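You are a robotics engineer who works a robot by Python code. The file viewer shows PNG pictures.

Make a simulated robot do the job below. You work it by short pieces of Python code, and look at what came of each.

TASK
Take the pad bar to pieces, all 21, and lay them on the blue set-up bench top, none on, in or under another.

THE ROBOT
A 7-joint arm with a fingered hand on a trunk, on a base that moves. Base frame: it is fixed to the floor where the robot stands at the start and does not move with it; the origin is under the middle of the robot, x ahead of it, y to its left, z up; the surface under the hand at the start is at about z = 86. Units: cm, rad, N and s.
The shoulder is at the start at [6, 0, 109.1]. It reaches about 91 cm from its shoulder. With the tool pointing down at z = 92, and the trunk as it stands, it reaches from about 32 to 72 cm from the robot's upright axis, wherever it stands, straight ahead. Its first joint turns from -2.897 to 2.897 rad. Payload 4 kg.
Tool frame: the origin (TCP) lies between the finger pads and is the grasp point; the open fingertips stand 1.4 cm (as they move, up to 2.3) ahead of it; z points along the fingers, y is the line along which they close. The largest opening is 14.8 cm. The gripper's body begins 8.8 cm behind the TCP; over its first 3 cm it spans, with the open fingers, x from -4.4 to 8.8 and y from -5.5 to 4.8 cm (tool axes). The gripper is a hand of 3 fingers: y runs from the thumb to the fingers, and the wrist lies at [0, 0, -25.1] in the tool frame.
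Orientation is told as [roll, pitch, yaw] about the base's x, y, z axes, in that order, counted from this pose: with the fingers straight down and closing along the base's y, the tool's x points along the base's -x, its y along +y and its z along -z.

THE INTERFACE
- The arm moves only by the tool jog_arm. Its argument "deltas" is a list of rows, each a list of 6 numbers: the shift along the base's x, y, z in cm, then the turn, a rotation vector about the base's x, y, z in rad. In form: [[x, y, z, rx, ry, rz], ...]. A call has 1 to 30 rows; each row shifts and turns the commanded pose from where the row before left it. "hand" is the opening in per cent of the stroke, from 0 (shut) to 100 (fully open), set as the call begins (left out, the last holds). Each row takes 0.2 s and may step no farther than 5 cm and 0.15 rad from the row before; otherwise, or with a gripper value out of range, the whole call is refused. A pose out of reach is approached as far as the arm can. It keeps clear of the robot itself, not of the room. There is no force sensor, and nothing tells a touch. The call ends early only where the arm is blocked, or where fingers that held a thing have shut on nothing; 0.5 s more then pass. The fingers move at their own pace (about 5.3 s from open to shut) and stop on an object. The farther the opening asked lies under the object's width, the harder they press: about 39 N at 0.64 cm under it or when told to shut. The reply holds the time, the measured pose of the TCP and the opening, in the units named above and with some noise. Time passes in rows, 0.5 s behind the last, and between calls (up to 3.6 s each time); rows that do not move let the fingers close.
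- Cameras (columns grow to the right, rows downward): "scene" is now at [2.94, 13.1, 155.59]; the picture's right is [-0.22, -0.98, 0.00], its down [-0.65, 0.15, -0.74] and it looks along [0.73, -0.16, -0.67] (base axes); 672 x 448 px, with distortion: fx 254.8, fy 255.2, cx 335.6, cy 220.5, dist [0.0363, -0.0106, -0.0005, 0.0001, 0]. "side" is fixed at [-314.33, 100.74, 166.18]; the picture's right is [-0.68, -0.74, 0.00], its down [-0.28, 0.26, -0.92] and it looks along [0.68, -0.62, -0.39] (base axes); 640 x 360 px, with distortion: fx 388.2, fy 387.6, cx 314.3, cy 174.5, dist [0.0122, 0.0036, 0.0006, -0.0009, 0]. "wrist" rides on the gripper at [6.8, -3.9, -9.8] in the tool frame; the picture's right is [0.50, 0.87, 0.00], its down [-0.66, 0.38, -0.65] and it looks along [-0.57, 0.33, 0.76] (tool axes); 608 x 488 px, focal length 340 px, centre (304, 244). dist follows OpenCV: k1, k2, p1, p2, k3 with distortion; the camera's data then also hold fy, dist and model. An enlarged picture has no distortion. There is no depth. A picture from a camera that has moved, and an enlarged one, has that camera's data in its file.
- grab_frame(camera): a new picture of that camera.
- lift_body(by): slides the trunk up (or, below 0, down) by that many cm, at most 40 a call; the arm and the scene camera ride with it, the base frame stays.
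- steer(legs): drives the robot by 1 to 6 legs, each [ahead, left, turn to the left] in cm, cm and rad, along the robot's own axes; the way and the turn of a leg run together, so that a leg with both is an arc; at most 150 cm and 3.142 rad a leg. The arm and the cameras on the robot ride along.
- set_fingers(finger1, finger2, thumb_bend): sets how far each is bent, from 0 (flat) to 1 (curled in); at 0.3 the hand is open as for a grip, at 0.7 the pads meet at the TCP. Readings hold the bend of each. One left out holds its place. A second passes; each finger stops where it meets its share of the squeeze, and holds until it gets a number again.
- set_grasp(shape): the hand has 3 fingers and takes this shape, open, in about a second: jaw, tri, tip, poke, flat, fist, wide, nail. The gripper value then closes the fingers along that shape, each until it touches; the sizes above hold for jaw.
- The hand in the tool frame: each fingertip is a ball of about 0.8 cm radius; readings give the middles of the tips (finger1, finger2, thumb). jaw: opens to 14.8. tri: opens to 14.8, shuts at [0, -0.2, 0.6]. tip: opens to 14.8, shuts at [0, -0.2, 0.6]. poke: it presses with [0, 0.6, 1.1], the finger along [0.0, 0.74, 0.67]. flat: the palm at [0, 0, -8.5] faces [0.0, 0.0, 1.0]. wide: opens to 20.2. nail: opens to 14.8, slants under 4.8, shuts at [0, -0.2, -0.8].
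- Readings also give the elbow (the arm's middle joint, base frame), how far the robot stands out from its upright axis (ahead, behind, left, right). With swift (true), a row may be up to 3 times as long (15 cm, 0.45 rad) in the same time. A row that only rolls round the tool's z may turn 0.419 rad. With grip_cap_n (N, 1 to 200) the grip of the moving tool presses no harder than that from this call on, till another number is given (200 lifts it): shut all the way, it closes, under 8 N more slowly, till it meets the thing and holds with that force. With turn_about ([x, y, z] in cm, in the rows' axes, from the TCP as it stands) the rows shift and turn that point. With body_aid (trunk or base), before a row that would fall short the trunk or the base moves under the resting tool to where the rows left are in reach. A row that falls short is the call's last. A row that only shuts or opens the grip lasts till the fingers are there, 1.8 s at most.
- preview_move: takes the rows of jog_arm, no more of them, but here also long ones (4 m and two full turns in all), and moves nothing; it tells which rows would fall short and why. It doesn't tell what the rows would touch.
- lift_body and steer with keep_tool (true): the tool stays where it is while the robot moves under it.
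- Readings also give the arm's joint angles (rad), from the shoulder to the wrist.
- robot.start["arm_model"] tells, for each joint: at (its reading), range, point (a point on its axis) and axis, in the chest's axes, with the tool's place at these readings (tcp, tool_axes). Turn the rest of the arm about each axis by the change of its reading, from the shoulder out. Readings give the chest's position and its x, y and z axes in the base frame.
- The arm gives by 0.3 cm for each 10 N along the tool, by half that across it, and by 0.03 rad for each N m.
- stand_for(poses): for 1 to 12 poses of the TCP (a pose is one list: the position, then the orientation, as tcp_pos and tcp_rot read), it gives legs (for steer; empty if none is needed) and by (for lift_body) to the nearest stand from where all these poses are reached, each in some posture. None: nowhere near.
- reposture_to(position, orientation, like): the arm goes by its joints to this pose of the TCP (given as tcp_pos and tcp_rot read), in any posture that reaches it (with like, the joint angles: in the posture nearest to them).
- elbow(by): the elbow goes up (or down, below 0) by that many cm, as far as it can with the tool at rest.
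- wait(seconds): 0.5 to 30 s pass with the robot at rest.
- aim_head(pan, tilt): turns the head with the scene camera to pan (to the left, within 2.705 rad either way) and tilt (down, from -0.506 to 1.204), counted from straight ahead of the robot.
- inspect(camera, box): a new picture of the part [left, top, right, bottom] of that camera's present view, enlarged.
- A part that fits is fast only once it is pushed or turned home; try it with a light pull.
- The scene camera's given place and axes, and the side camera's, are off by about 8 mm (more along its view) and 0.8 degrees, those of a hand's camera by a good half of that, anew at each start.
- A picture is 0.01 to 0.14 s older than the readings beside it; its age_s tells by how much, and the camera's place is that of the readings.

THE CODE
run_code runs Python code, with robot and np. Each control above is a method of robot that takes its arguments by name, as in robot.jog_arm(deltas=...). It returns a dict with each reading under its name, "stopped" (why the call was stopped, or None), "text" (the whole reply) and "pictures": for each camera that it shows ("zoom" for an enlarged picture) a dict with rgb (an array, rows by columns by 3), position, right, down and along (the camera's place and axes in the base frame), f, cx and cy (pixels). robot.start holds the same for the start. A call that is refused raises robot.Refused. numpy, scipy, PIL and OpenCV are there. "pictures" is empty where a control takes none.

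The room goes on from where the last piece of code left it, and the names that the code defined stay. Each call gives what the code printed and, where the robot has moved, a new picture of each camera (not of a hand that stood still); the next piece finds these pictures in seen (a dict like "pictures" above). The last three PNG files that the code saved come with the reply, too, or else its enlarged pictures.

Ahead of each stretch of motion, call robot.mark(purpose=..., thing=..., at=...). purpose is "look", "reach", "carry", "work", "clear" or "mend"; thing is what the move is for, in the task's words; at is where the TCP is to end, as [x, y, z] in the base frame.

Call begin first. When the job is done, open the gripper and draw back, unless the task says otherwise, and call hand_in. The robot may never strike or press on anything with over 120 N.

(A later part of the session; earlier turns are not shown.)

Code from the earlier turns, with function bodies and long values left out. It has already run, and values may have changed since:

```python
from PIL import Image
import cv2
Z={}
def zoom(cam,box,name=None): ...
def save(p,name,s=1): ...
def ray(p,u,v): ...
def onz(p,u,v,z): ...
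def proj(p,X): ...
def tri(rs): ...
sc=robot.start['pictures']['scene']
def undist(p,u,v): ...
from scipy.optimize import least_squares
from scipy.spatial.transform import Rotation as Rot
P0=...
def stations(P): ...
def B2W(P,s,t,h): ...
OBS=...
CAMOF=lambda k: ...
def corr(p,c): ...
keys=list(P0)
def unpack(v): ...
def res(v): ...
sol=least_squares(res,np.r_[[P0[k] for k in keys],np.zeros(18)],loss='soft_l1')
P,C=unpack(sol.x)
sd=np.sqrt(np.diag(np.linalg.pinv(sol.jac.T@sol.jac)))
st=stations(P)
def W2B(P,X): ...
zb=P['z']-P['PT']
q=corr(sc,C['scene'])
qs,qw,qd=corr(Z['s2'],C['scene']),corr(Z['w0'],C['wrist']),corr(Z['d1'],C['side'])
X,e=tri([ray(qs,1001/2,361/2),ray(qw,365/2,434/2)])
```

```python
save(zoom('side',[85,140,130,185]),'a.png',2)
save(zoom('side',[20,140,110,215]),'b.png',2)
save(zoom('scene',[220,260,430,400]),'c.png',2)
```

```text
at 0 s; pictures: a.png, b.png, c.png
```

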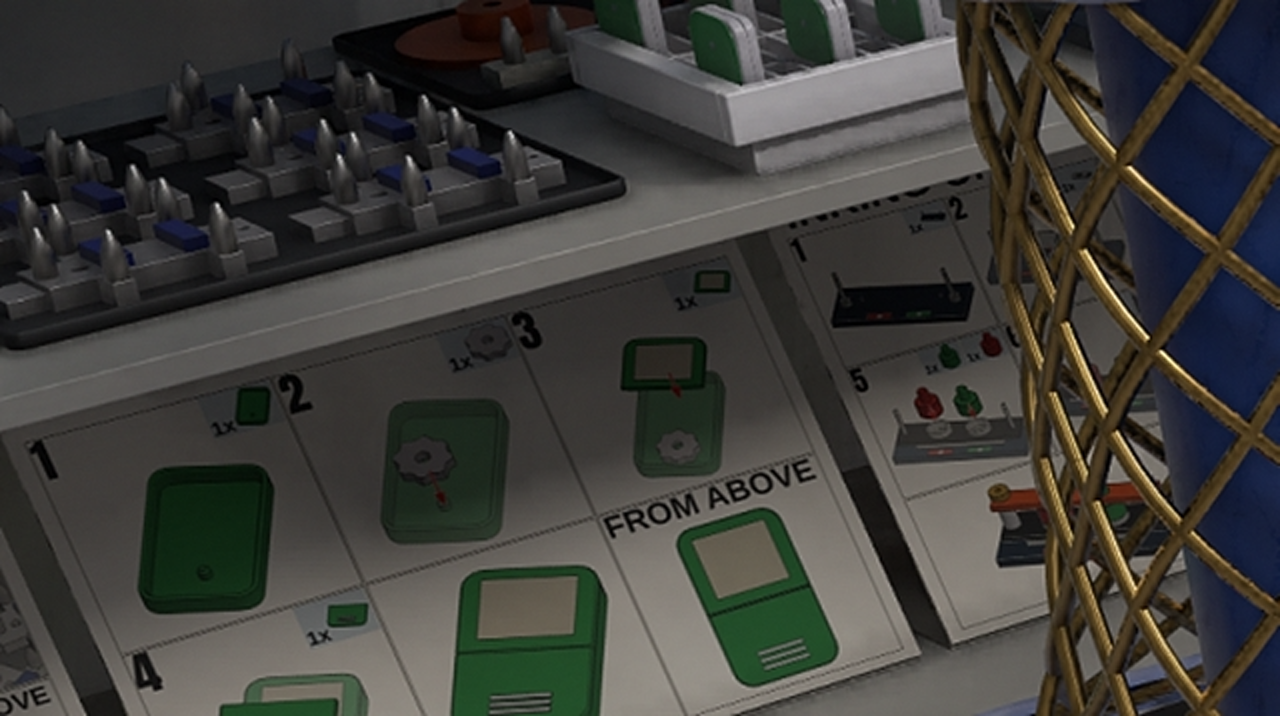

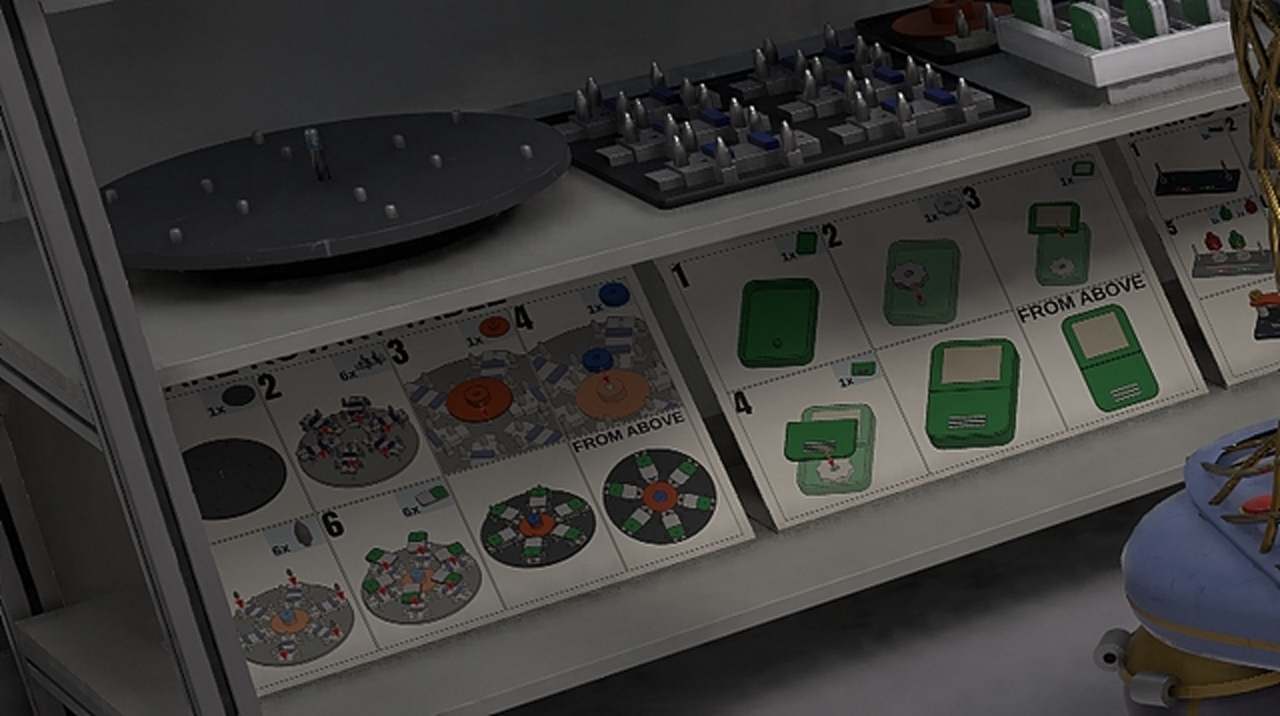

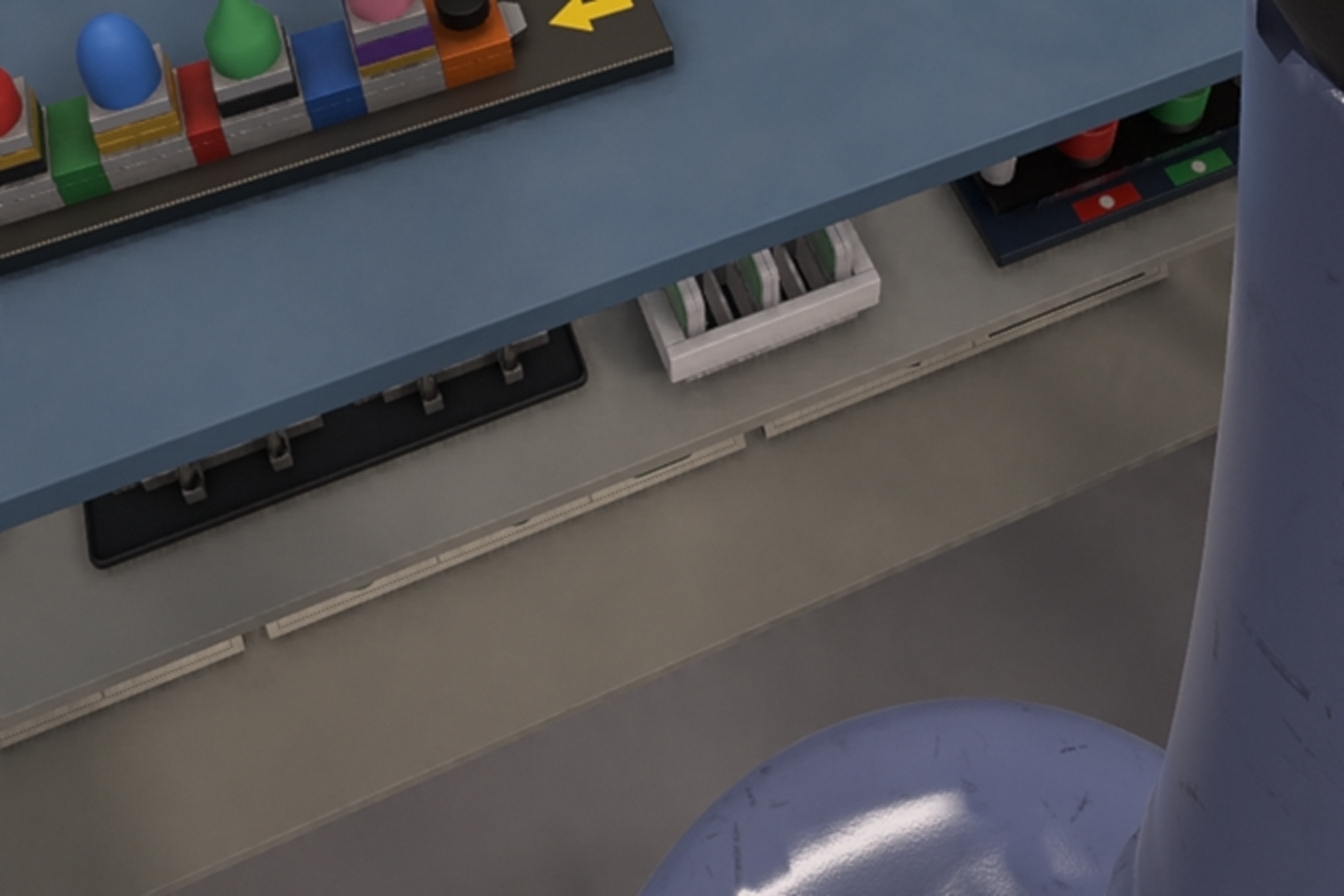

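```python
robot.mark(purpose="reach", thing="pad bar", at=[53.9,-2.5,118.8])
r=robot.steer(legs=[[8.5,9,0]])
print(r['text']); LAST=r
```

```text
clock: 1.7
tcp_pos: [54.18, -2.67, 118.68]
tcp_rot: [0.001, 0.0, 0.002]
gripper_width: 14.8
shape: jaw
bend: [0.3, 0.3, 0.3]
fingertips: [[7.04, 4.14, 0.64], [-7.13, 4.08, 0.65], [-0.07, -8.23, 0.59]]
joint angles: [-0.084, 0.157, -0.428, 1.478, 0.065, 1.52, -1.913]
elbow: [23.76, 8.03, 141.81]
trunk travel left (down, up): [-52.6, 6.4]
robot x, y, heading: [9.19, 8.63, 0.003]
stands out: [53.6, 34.8, 32.4, 32.4]
chest position: [8.7, 8.91, 109.11]
chest axes: [[1.0, 0.0014, 0.0001], [-0.0014, 1.0, 0.0001], [-0.0001, -0.0001, 1.0]]
head pan, tilt: [-0.22, 0.73]
at 2 s; pictures: scene, wrist, side
```

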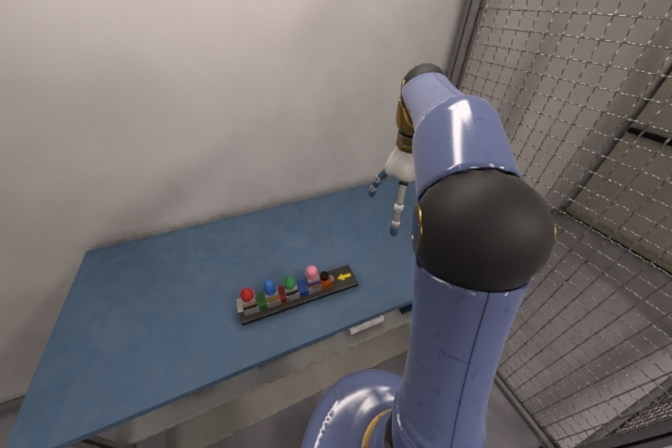

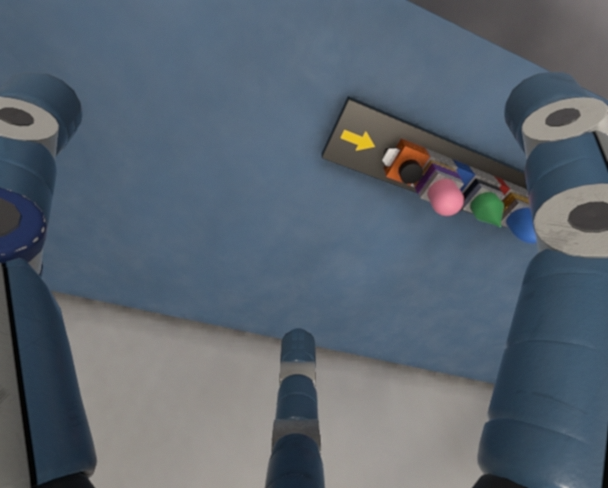

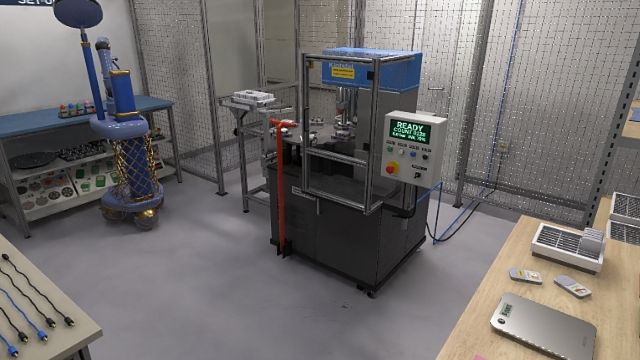

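```python
def boxes(P):
    s=stations(P);H=P['H'];W=P['W'];S=P['S'];Q=P['Q'];B={}
    B['plate']=(-P['Ls'],P['PL'],-P['PW'],P['PW'],-P['PT'],0);B['stop']=(-P['Ls'],0,-W,W,0,P['Hs'])
    o=['c1','g','c2','r','c3','b','c4','o','e']
    for a,b in zip(o,o[1:]): B[a]=(s[a],s[b],-W,W,0,H)
    for i,L in {1:['tk','ty'],2:['ty','ty'],3:['tk'],4:['ty','tp']}.items():
        m=s[f'm{i}'];h=H
        for j,t in enumerate(L): B[f'sh{i}{j}']=(m-S,m+S,-S,S,h,h+P[t]);h+=P[t]
        B[f'pad{i}']=(m-Q,m+Q,-Q,Q,h,h+P['tq'])
    return B
GONE=set()
def Rtool(rot): return Rot.from_euler('xyz',rot).as_matrix()@np.diag([-1,1,-1])
def tipsW(r): return np.array(r['tcp_pos'])+np.array(r['fingertips'])@Rtool(r['tcp_rot']).T
def overlay(p,cam,name,r=None,k=2):
    q=corr(p,C[cam]); im=cv2.resize(np.asarray(p['rgb']).astype(np.uint8),None,fx=k,fy=k,interpolation=cv2.INTER_CUBIC)
    for n,(s0,s1,t0,t1,h0,h1) in boxes(P).items():
        if n in GONE: continue
        c=lambda s,t,h: tuple(np.round(proj(q,B2W(P,s,t,h))*k*16).astype(int).tolist())
        E=[((s0,t0,h1),(s1,t0,h1)),((s1,t0,h1),(s1,t1,h1)),((s0,t0,h0),(s1,t0,h0)),((s1,t0,h0),(s1,t0,h1)),((s0,t0,h0),(s0,t0,h1))]
        for a,b in E:
            if min((B2W(P,*a)-q['position'])@q['along'],(B2W(P,*b)-q['position'])@q['along'])>1: cv2.line(im,c(*a),c(*b),(0,255,255),1,cv2.LINE_AA,4)
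    if r is not None:
        for X in tipsW(r):
            d=(X-q['position'])@q['along']; u=proj(q,X)*k; cv2.circle(im,(int(u[0]),int(u[1])),int(0.8*q['f']*k/d),(255,255,0),1,cv2.LINE_AA)
    Image.fromarray(im).save(name)
Z['s3']=zoom('scene',[228,248,368,341]);Z['w1']=zoom('wrist',[310,80,540,264])
overlay(Z['s3'],'scene','a.png');overlay(Z['w1'],'wrist','b.png')
print(Z['s3']['position'],Z['w1']['position'],LAST['pictures'].keys(), seen['wrist']['position'])
g=robot.grab_frame(camera='wrist'); print(g.keys(), g['pictures']['wrist']['position'])
print(robot.preview_move(deltas=[[3.5,17,-14,0,0,0.15]]))
```

```text
[ 11.7   21.96 155.6 ] [ 47.37  -6.58 128.57] dict_keys([]) [ 47.37  -6.58 128.57]
dict_keys(['stopped', 'text', 'taken', 'pictures']) [ 47.37  -6.58 128.57]
{'stopped': None, 'text': 'every row is in reach\nfingertips at the last pose, as now bent (base frame): [[50.0, 17.4, 104.2], [64.1, 19.6, 104.2], [58.9, 6.3, 104.2]]', 'every row is in reach': '', 'fingertips at the last pose, as now bent (base frame)': [[50.0, 17.4, 104.2], [64.1, 19.6, 104.2], [58.9, 6.3, 104.2]], 'pictures': {}}
at 2 s; pictures: scene, wrist, side, a.png, b.png
```

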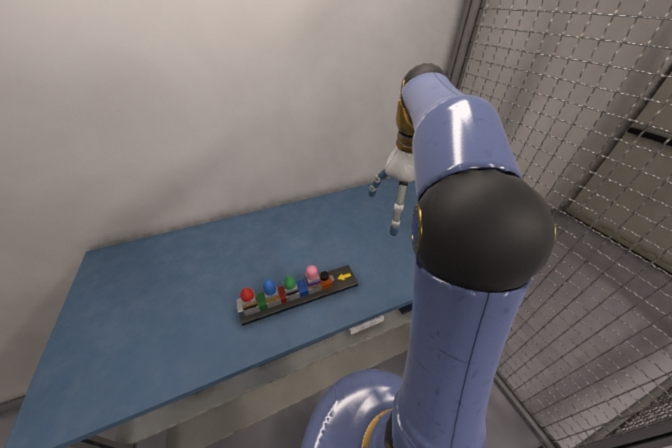

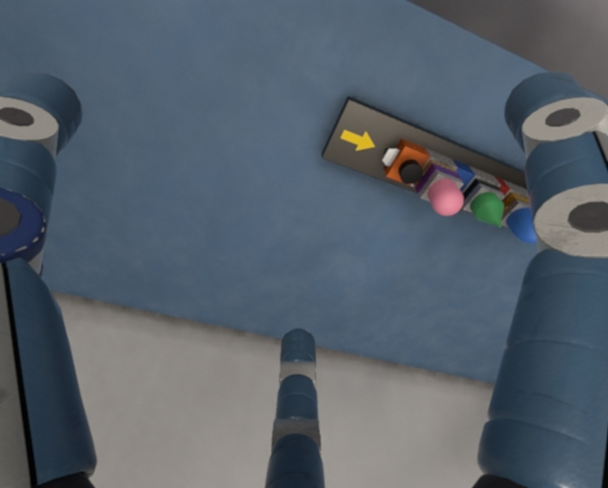

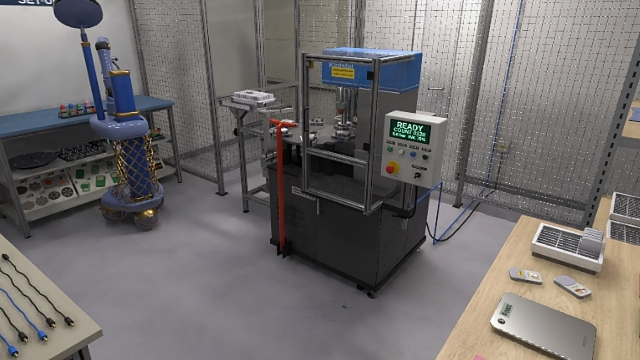

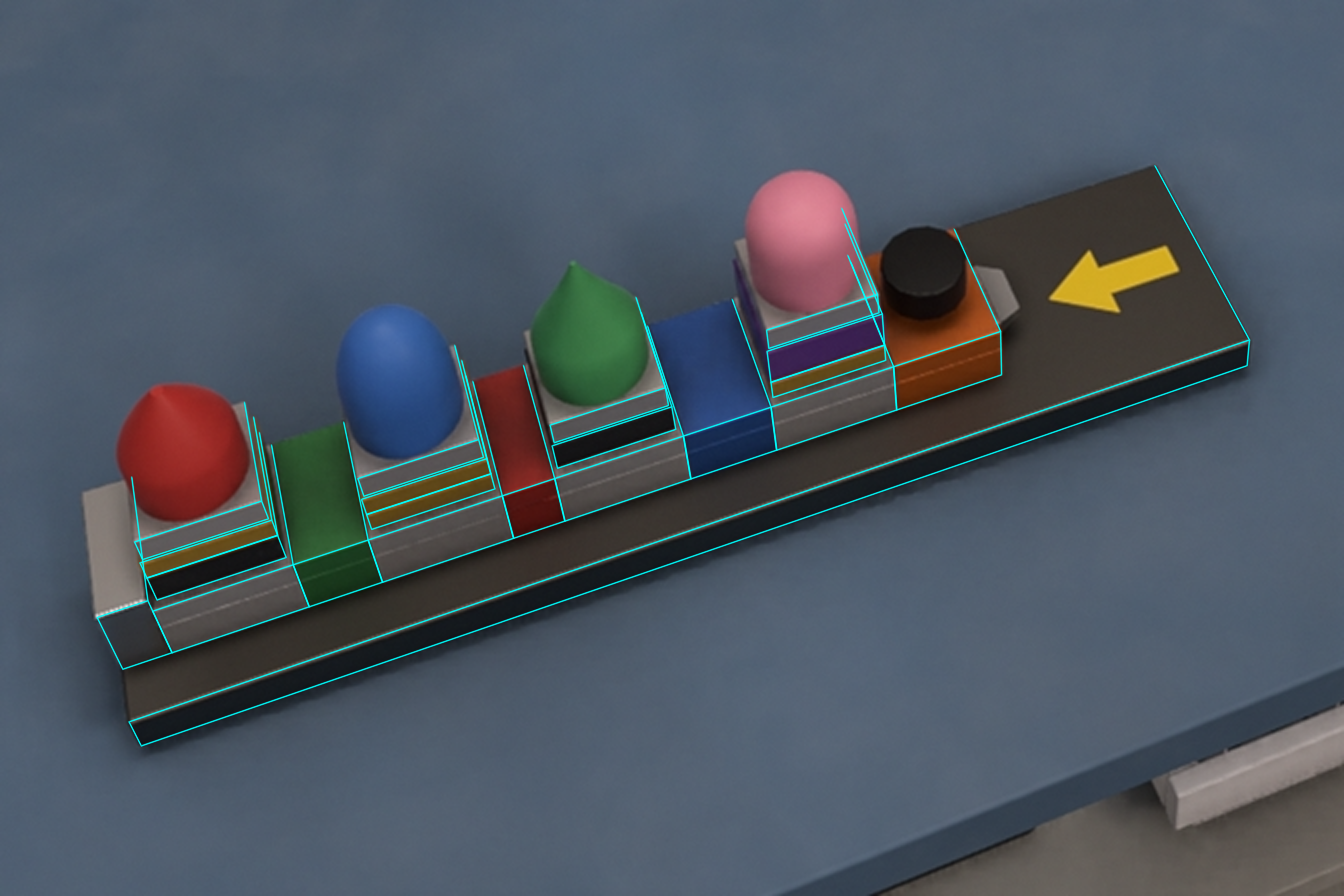

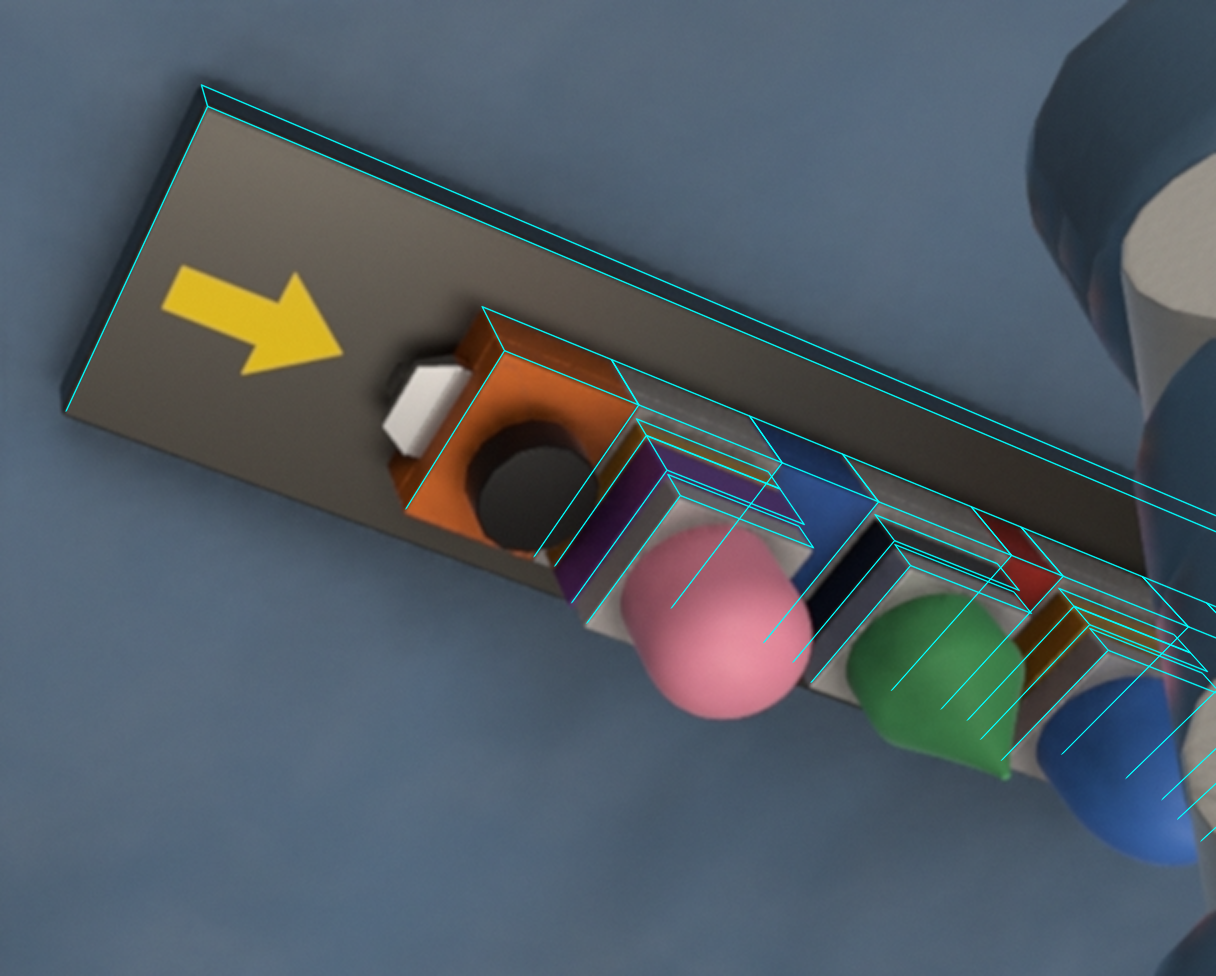

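```python
CMD=dict(p=np.array([54.16,-2.65,118.76]),R=Rot.from_euler('xyz',[0.001,0,0.002]))
LOG=[]
def show(r):
    T=np.array([W2B(P,x) for x in tipsW(r)])
    print(f"t={r['clock']} stop={r['stopped']} tcpB={W2B(P,r['tcp_pos'])} cmdB={W2B(P,CMD['p'])} rot={r['tcp_rot']} w={r['gripper_width']} bend={r['bend']}\n   tips={r['fingertips']} tipsB={np.round(T,2).tolist()} q={r['joint angles']}")
    extra=[l for l in r['text'].split('\n') if l.split(':')[0] not in robot.start]
    if extra: print('   ',extra)
def ori(tilt=0,yaw=0):
    # tilt>0 raises the thumb side
    return Rot.from_euler('z',P['a']+yaw)*Rot.from_euler('x',-tilt)
def make_rows(wps,R=None,vmax=4.0,acc=1.2,rad=3.0,nmin=0,v0=None,v1=None,rspan=(0,1)):
    pts=[CMD['p'].copy()]+[B2W(P,*w) for w in wps]; path=[pts[0]]
    for i in range(1,len(pts)-1):
        a,b,c=pts[i-1:i+2]; la,lc=np.linalg.norm(a-b),np.linalg.norm(c-b)
        ra=min(rad,la/2); rc=min(rad,lc/2); A=b+(a-b)/la*ra; Cc=b+(c-b)/lc*rc
        for u in np.linspace(0,1,12): path.append((1-u)**2*A+2*u*(1-u)*b+u*u*Cc)
    path.append(pts[-1]); path=np.array(path)
    S=np.r_[0,np.cumsum(np.linalg.norm(np.diff(path,axis=0),axis=1))]; L=max(S[-1],1e-6)
    ss=np.linspace(0,L,801); sm=(ss[1:]+ss[:-1])/2
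    v=np.minimum(vmax,np.minimum(np.sqrt(2*(v0 or acc)*sm),np.sqrt(2*(v1 or acc)*(L-sm))))
    T=np.r_[0,np.cumsum(np.diff(ss)/v)]
    rv=np.zeros(3) if R is None else (R*CMD['R'].inv()).as_rotvec()
    n=max(int(np.ceil(T[-1])),nmin,1,int(np.ceil(np.linalg.norm(rv)*1.5/0.14/(rspan[1]-rspan[0]))))
    sk=np.interp(np.linspace(0,T[-1],n+1),T,ss)
    X=np.stack([np.interp(sk,S,path[:,j]) for j in range(3)],1)
    u=np.clip((np.linspace(0,1,n+1)-rspan[0])/(rspan[1]-rspan[0]),0,1); u=u*u*(3-2*u)
    return np.c_[np.diff(X,axis=0),np.outer(np.diff(u),rv)]
def jog(rows,quiet=False,**kw):
    global LAST
    rows=np.asarray(rows,float); assert len(rows)<=30,len(rows)
    r=robot.jog_arm(deltas=rows.tolist(),**kw)
    for w in rows: CMD['p']=CMD['p']+w[:3]; CMD['R']=Rot.from_rotvec(w[3:])*CMD['R']
    LAST=r; LOG.append((CMD['p'].copy(),{k:v for k,v in r.items() if k!='pictures'}))
    if not quiet or r['stopped']: show(r)
    if r['stopped']: raise RuntimeError('stopped: '+str(r['stopped']))
    return r
def go(wps,purpose=None,thing=None,hand=None,cap=None,**kw):
    if purpose: robot.mark(purpose=purpose,thing=thing,at=np.round(B2W(P,*wps[-1]),1).tolist())
    ex={}
    if hand is not None: ex['hand']=hand
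    if cap is not None: ex['grip_cap_n']=cap
    return jog(make_rows(wps,**kw),**ex)
st=stations(P)
robot.mark(purpose='reach',thing='pink pad',at=np.round(B2W(P,st['m4']+0.4,0,7.0),1).tolist())
r=go([(st['m4']+0.4,0,17),(st['m4']+0.4,0,11.5)],hand=42,R=ori(),rad=6,nmin=14,rspan=(0,0.8))
Z['w2']=robot.grab_frame(camera='wrist')['pictures']['wrist']; RD={'w2':r}
overlay(Z['w2'],'wrist','a.png',r); save(Z['w2'],'b.png',2)
```

```text
t=4.8 stop=None tcpB=[21.1   0.09 11.58] cmdB=[21.19  0.   11.5 ] rot=[0.002, 0.003, 0.146] w=6.33 bend=[0.53, 0.53, 0.53]
   tips=[[3.42, 1.99, 0.62], [-3.37, 2.02, 0.53], [0.1, -3.92, 0.62]] tipsB=[[19.09, -3.32, 10.98], [19.09, 3.47, 11.05], [25.02, -0.03, 10.96]] q=[-0.356, 0.382, -0.178, 1.784, 0.082, 0.986, -1.571]
    ["joints allow a turn about the tool's z of: [5.411, -1.571]"]
at 5 s; pictures: scene, wrist, side, a.png, b.png
```

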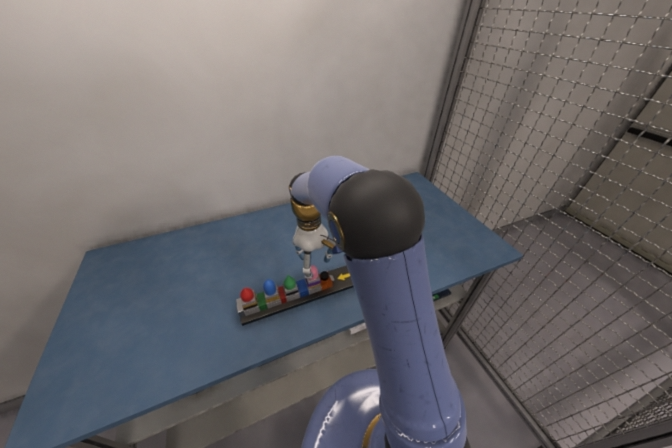

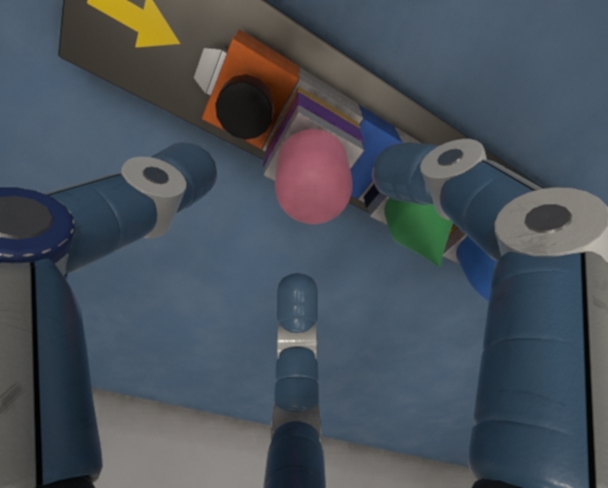

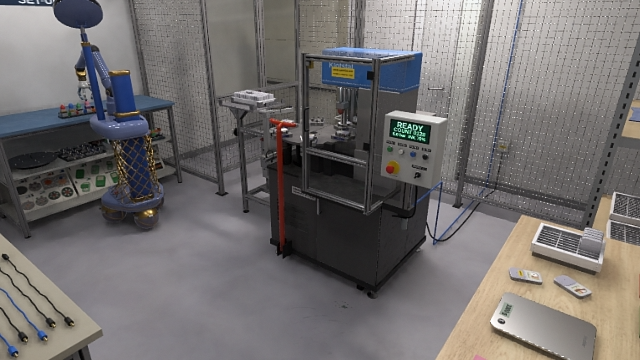

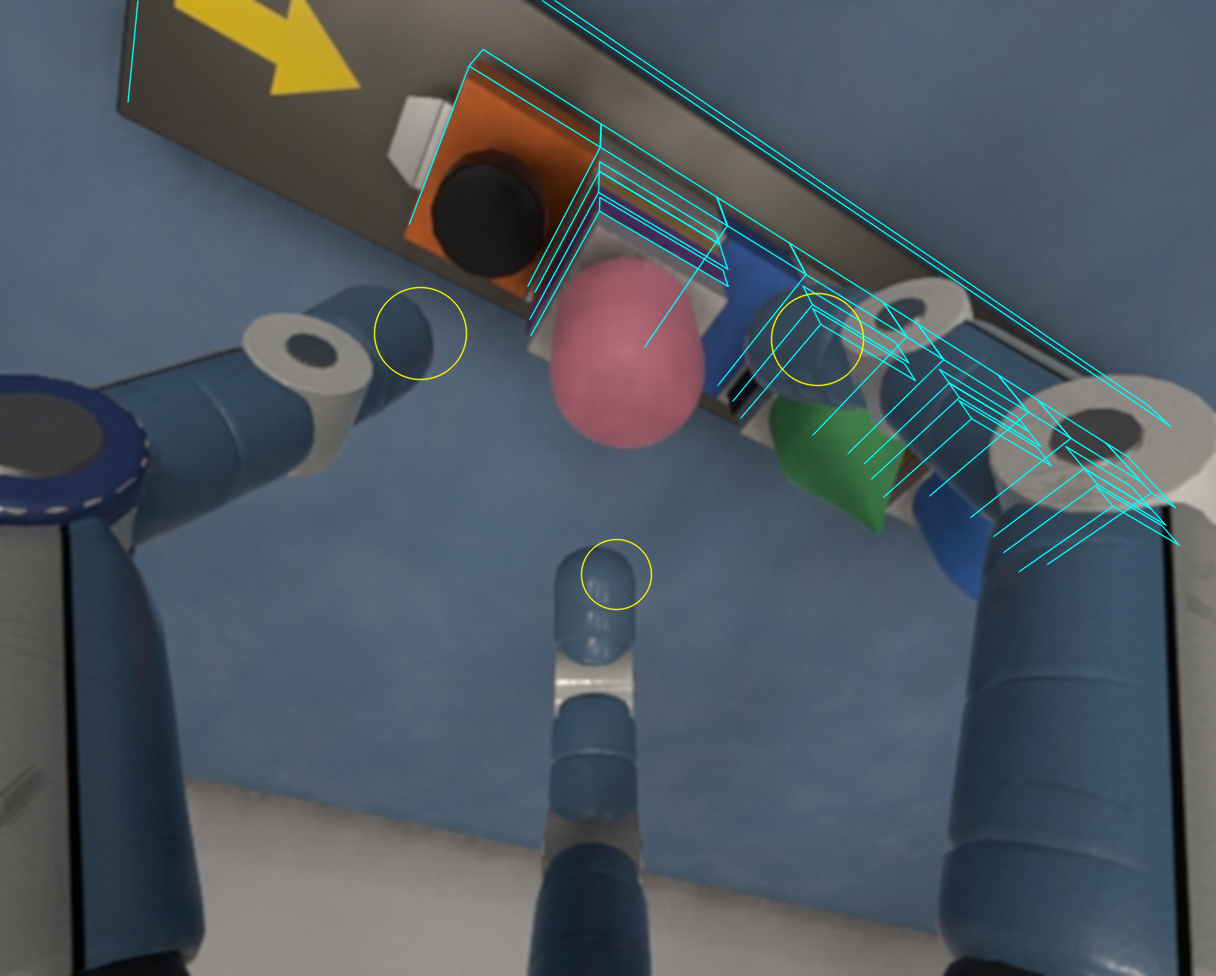

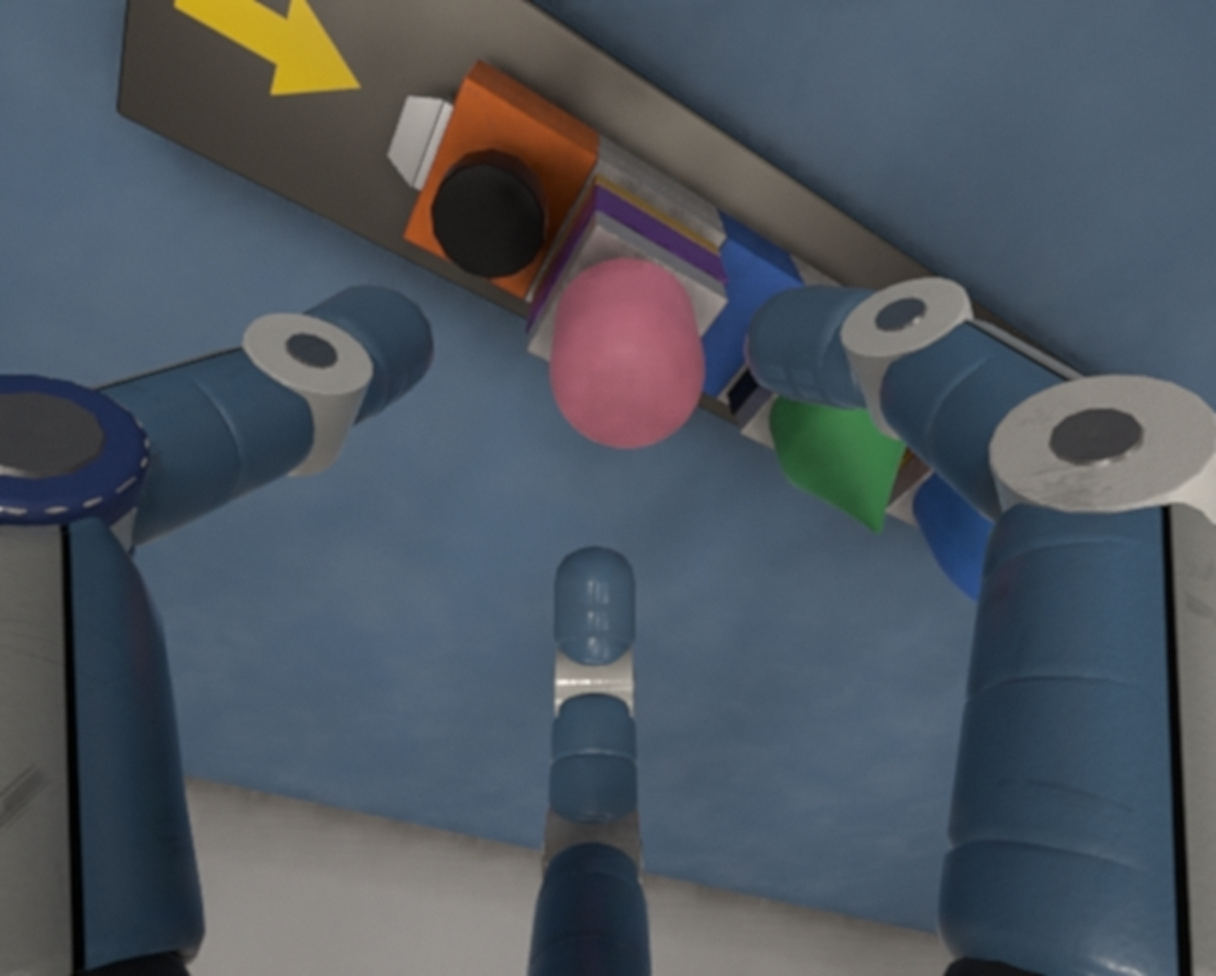

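```python
Z['w3']=zoom('wrist',[150,110,440,343]); save(Z['w3'],'a.png',2)
Z['w4']=zoom('wrist',[180,20,420,213]); save(Z['w4'],'b.png',2)
Z['s4']=zoom('scene',[270,238,360,298]); overlay(Z['s4'],'scene','c.png',LAST)
for k in ('w2','w3','w4'): print(Z[k]['position'],Z[k]['along'],Z[k]['f'],Z[k]['cx'],Z[k]['cy'])
print(LAST['tcp_pos'],Rtool(LAST['tcp_rot']).T@(Z['w2']['position']-LAST['tcp_pos']))
r0=robot.start;print(Rtool(r0['tcp_rot']).T@(Z['wfull0']['position']-r0['tcp_pos']))
```

```text
[ 52.33  13.49 108.92] [ 0.51  0.41 -0.76] 339.9 304.0 244.0
[ 52.33  13.49 108.92] [ 0.51  0.41 -0.76] 711.9 322.8 280.7
[ 52.33  13.49 108.92] [ 0.51  0.41 -0.76] 859.5 314.1 566.4
[58.33, 18.45, 99.01] [ 6.69 -4.01 -9.9 ]
[ 6.95 -4.05 -9.78]
at 5 s; pictures: a.png, b.png, c.png
```

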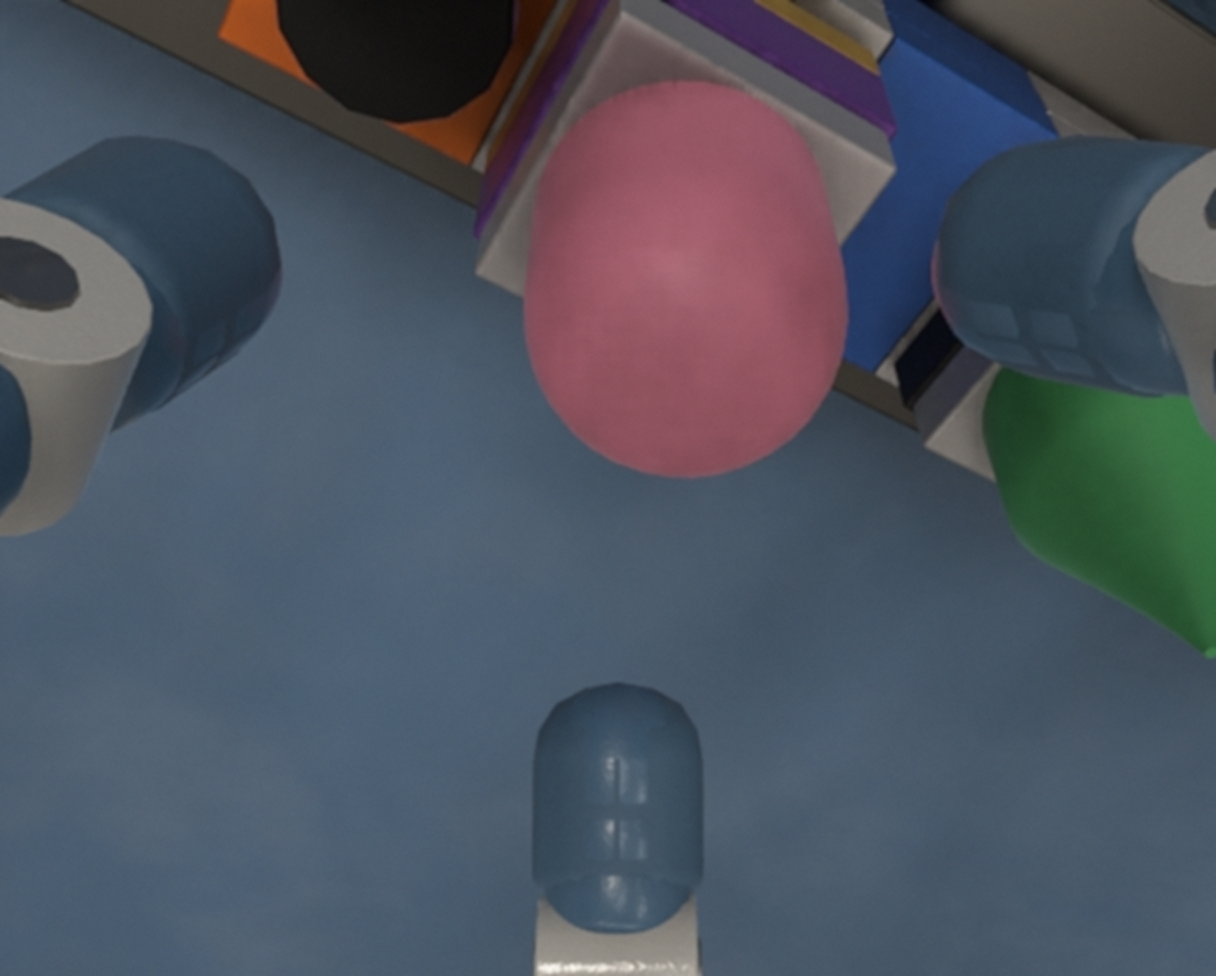

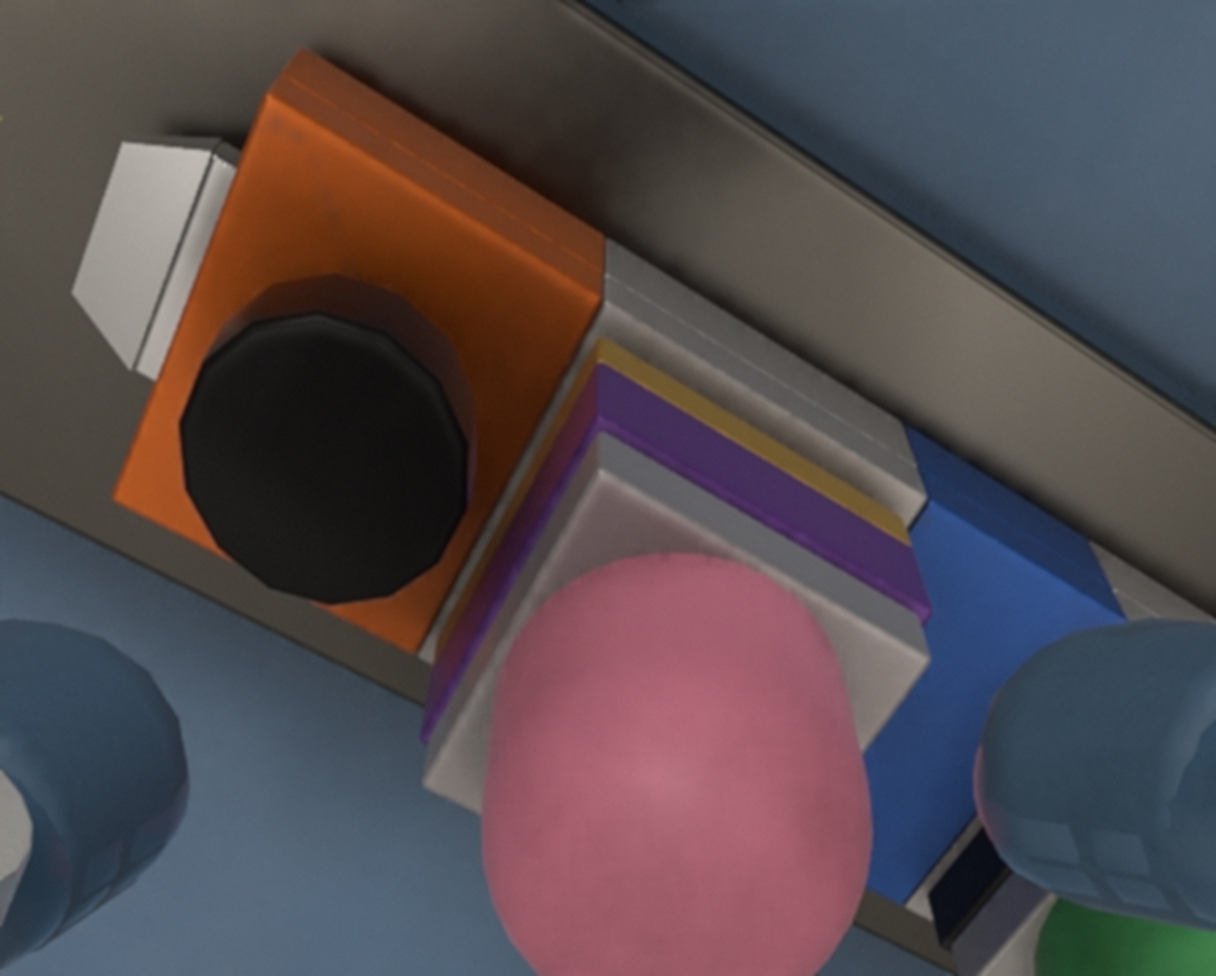

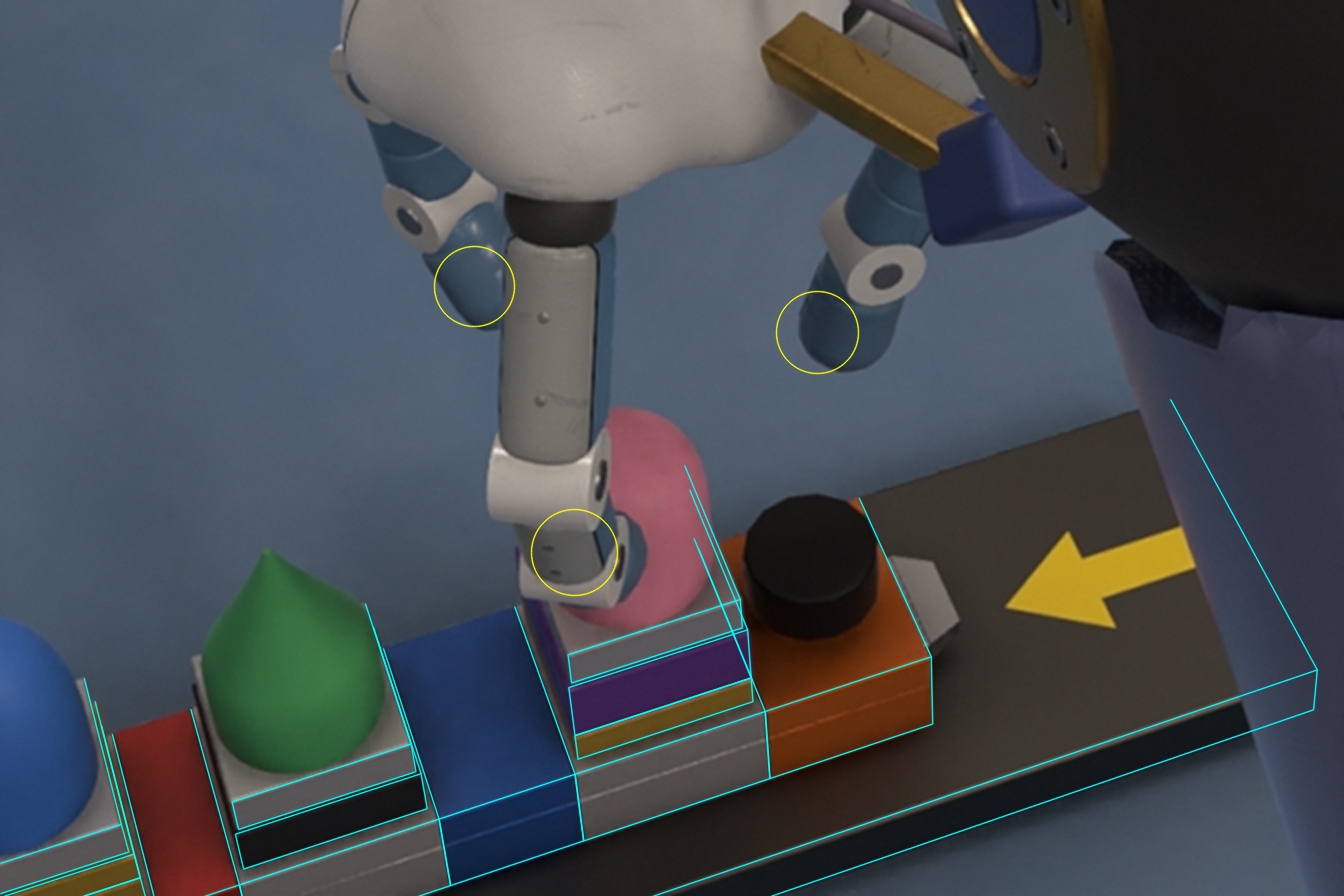

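```python
OBS['w1']=[("PL,-PW,0",207,107),("PL,-PW,-PT",202,85),("PL,PW,0",66,412),("e,-W,0",482,307),("e,-W,H",503,352),("e,W,H",405,511),("o,-W,H",638,406),("b,-W,H",878,502),("m4+Q,Q,H+ty+tp+tq",585,626),("m4-Q,-Q,H+ty+tp+tq",813,549),("m3,0,H+tk+tq+hg",1008,778)]
OBS['w4']=[("e,-W,0",304,48),("e,-W,H",268,94),("e,W,H",113,497),("o,W,H",416,653),("o,-W,H",604,298),("o,-W,0",607,240),("c4,-W,0",903,423),("c4,-W,H",929,499),("b,-W,0",1089,540),("b,-W,H",1127,620),("m4+S,-S,H",602,338),("m4+S,-S,H+ty",601,364),("m4+S,-S,H+ty+tp",601,420),("m4-S,-S,H+ty+tp",931,613),("m4+S,S,H+ty+tp",420,739),("m4+Q,-Q,H+ty+tp+tq",603,470),("m4-Q,-Q,H+ty+tp+tq",931,658),("m4+Q,Q,H+ty+tp+tq",422,785)]
OBS['w2']=[("PL,PW,0",119,112),("m3,0,H+tk+tq+hg",881,531),("m3+Q,Q,H+tk+tq",741,433)]
OBS['s4']=[("e,-W,H",931,657),("e,-W,0",933,724),("e,W,H",858,498),("o,-W,0",770,778),("b,-W,H",440,819),("m3,0,H+tk+tq+hg",267,549),("m4-Q,-Q,H+ty+tp+tq",568,654),("m3-Q,Q,H+tk+tq",191,658)]
CAMT=np.array([6.8,-3.926,-9.8])
al=np.array([-0.5655,0.3265,0.757]);al/=np.linalg.norm(al);rt=np.array([.5,.8660254,0]);dn=np.cross(al,rt)
Rw=lambda p:np.stack([p['right'],p['down'],p['along']],1)
print(np.round(Rtool(robot.start['tcp_rot']).T@Rw(Z['wfull0']),4).tolist(),np.round(Rtool(RD['w2']['tcp_rot']).T@Rw(Z['w2']),4).tolist())
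RCT=np.stack([rt,dn,al],1)
def toolpose(p):
    R=Rw(p)@RCT.T; return np.array(p['position'])-R@CAMT,R
DIRS=np.array([[.8660254,.5,0],[-.8660254,.5,0],[0,-1,0]])
BALLS=[('w3','w2',3.95,2,[(163,138),(209,151),(247,177),(273,217),(282,266),(272,308),(246,343)]),
('w3','w2',3.95,0,[(1035,143),(985,163),(951,201),(933,262),(940,308),(962,343),(1000,364)]),
('w3','w2',3.95,1,[(534,760),(540,731),(557,706),(586,688),(620,682),(654,689),(682,707),(698,733),(703,765)]),
('s4','w2',3.95,2,[(799,325),(804,348),(822,366),(848,372),(874,364),(891,343)])]
def res2(v):
    out=list(res(v[:-1])); Pp,Cc=unpack(v[:-1]); rho=v[-1]
    for k,kw,rr,i,pts in BALLS:
        t,R=toolpose(Z[kw]); X=t+R@(DIRS[i]*rr+[0,0,.6]); q=corr(Z[k],Cc[CAMOF(k)])
        for u,w in pts:
            o,d=ray(q,u/2,w/2); out.append((np.linalg.norm(np.cross(X-o,d))-rho)/0.04)
    return np.array(out)
v0=np.r_[sol.x,0.88]
sol2=least_squares(res2,v0,loss='soft_l1',f_scale=2)
P,C=unpack(sol2.x[:-1]); sd=np.sqrt(np.diag(np.linalg.pinv(sol2.jac.T@sol2.jac)))
print({k:(round(float(P[k]),3),round(float(s),2)) for k,s in zip(keys,sd)}); print({k:np.round(v,3).tolist() for k,v in C.items()}); print(np.std(sol2.fun),sol2.x[-1],np.round(sol2.fun[-29:]*.04,2))
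st=stations(P); print({k:round(float(v),2) for k,v in st.items()}); print('tool',W2B(P,toolpose(Z['w2'])[0]),W2B(P,CMD['p']))
overlay(Z['w2'],'wrist','a.png',LAST)
```

```text
[[0.5001, -0.6553, -0.5661], [0.866, 0.3796, 0.3255], [0.0016, -0.653, 0.7573]] [[0.5016, -0.6543, -0.5659], [0.8651, 0.3795, 0.3281], [0.0001, -0.6541, 0.7564]]
code13:26: RuntimeWarning: invalid value encountered in sqrt
  P,C=unpack(sol2.x[:-1]); sd=np.sqrt(np.diag(np.linalg.pinv(sol2.jac.T@sol2.jac)))
{'x': (55.285, 0.04), 'y': (39.851, 0.04), 'z': (87.532, 0.07), 'a': (0.149, 0.0), 'W': (2.181, 0.01), 'H': (2.384, 0.02), 'Lc': (4.044, 0.01), 'Lg': (2.212, 0.02), 'Lr': (1.615, 0.02), 'Lb': (2.824, 0.01), 'Lo': (3.605, 0.01), 'S': (1.863, 0.01), 'Q': (1.786, 0.01), 'ty': (0.825, 0.01), 'tk': (1.229, 0.02), 'tp': (1.607, 0.02), 'tq': (0.949, 0.02), 'PW': (3.915, 0.02), 'PL': (34.521, 0.04), 'Ls': (1.425, 0.02), 'Hs': (2.975, 0.03), 'PT': (1.481, 0.05), 'hg': (4.909, 0.03), 'hr': (9.912, nan)}
{'scene': [-0.178, -0.299, -0.691, 0.006, -0.002, 0.006], 'wrist': [0.275, -0.127, 0.582, -0.012, 0.001, 0.001], 'side': [-0.029, 0.154, -0.172, 0.004, 0.003, -0.003]}
0.8070210957166962 0.8836905679126779 [ 0.03  0.01  0.   -0.02 -0.04 -0.05 -0.05  0.01  0.01 -0.   -0.01  0.    0.01 -0.01  0.01  0.   -0.02 -0.05 -0.07 -0.05 -0.01 -0.    0.01  0.06  0.07  0.05
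  0.03  0.04  0.04]
{'c1': 0.0, 'g': 4.04, 'c2': 6.26, 'r': 10.3, 'c3': 11.92, 'b': 15.96, 'c4': 18.78, 'o': 22.83, 'e': 26.43, 'm1': 2.02, 'm2': 8.28, 'm3': 13.94, 'm4': 20.81}
tool [21.69 -0.05 11.59] [21.71 -0.26 11.39]
at 5 s; pictures: a.png
```

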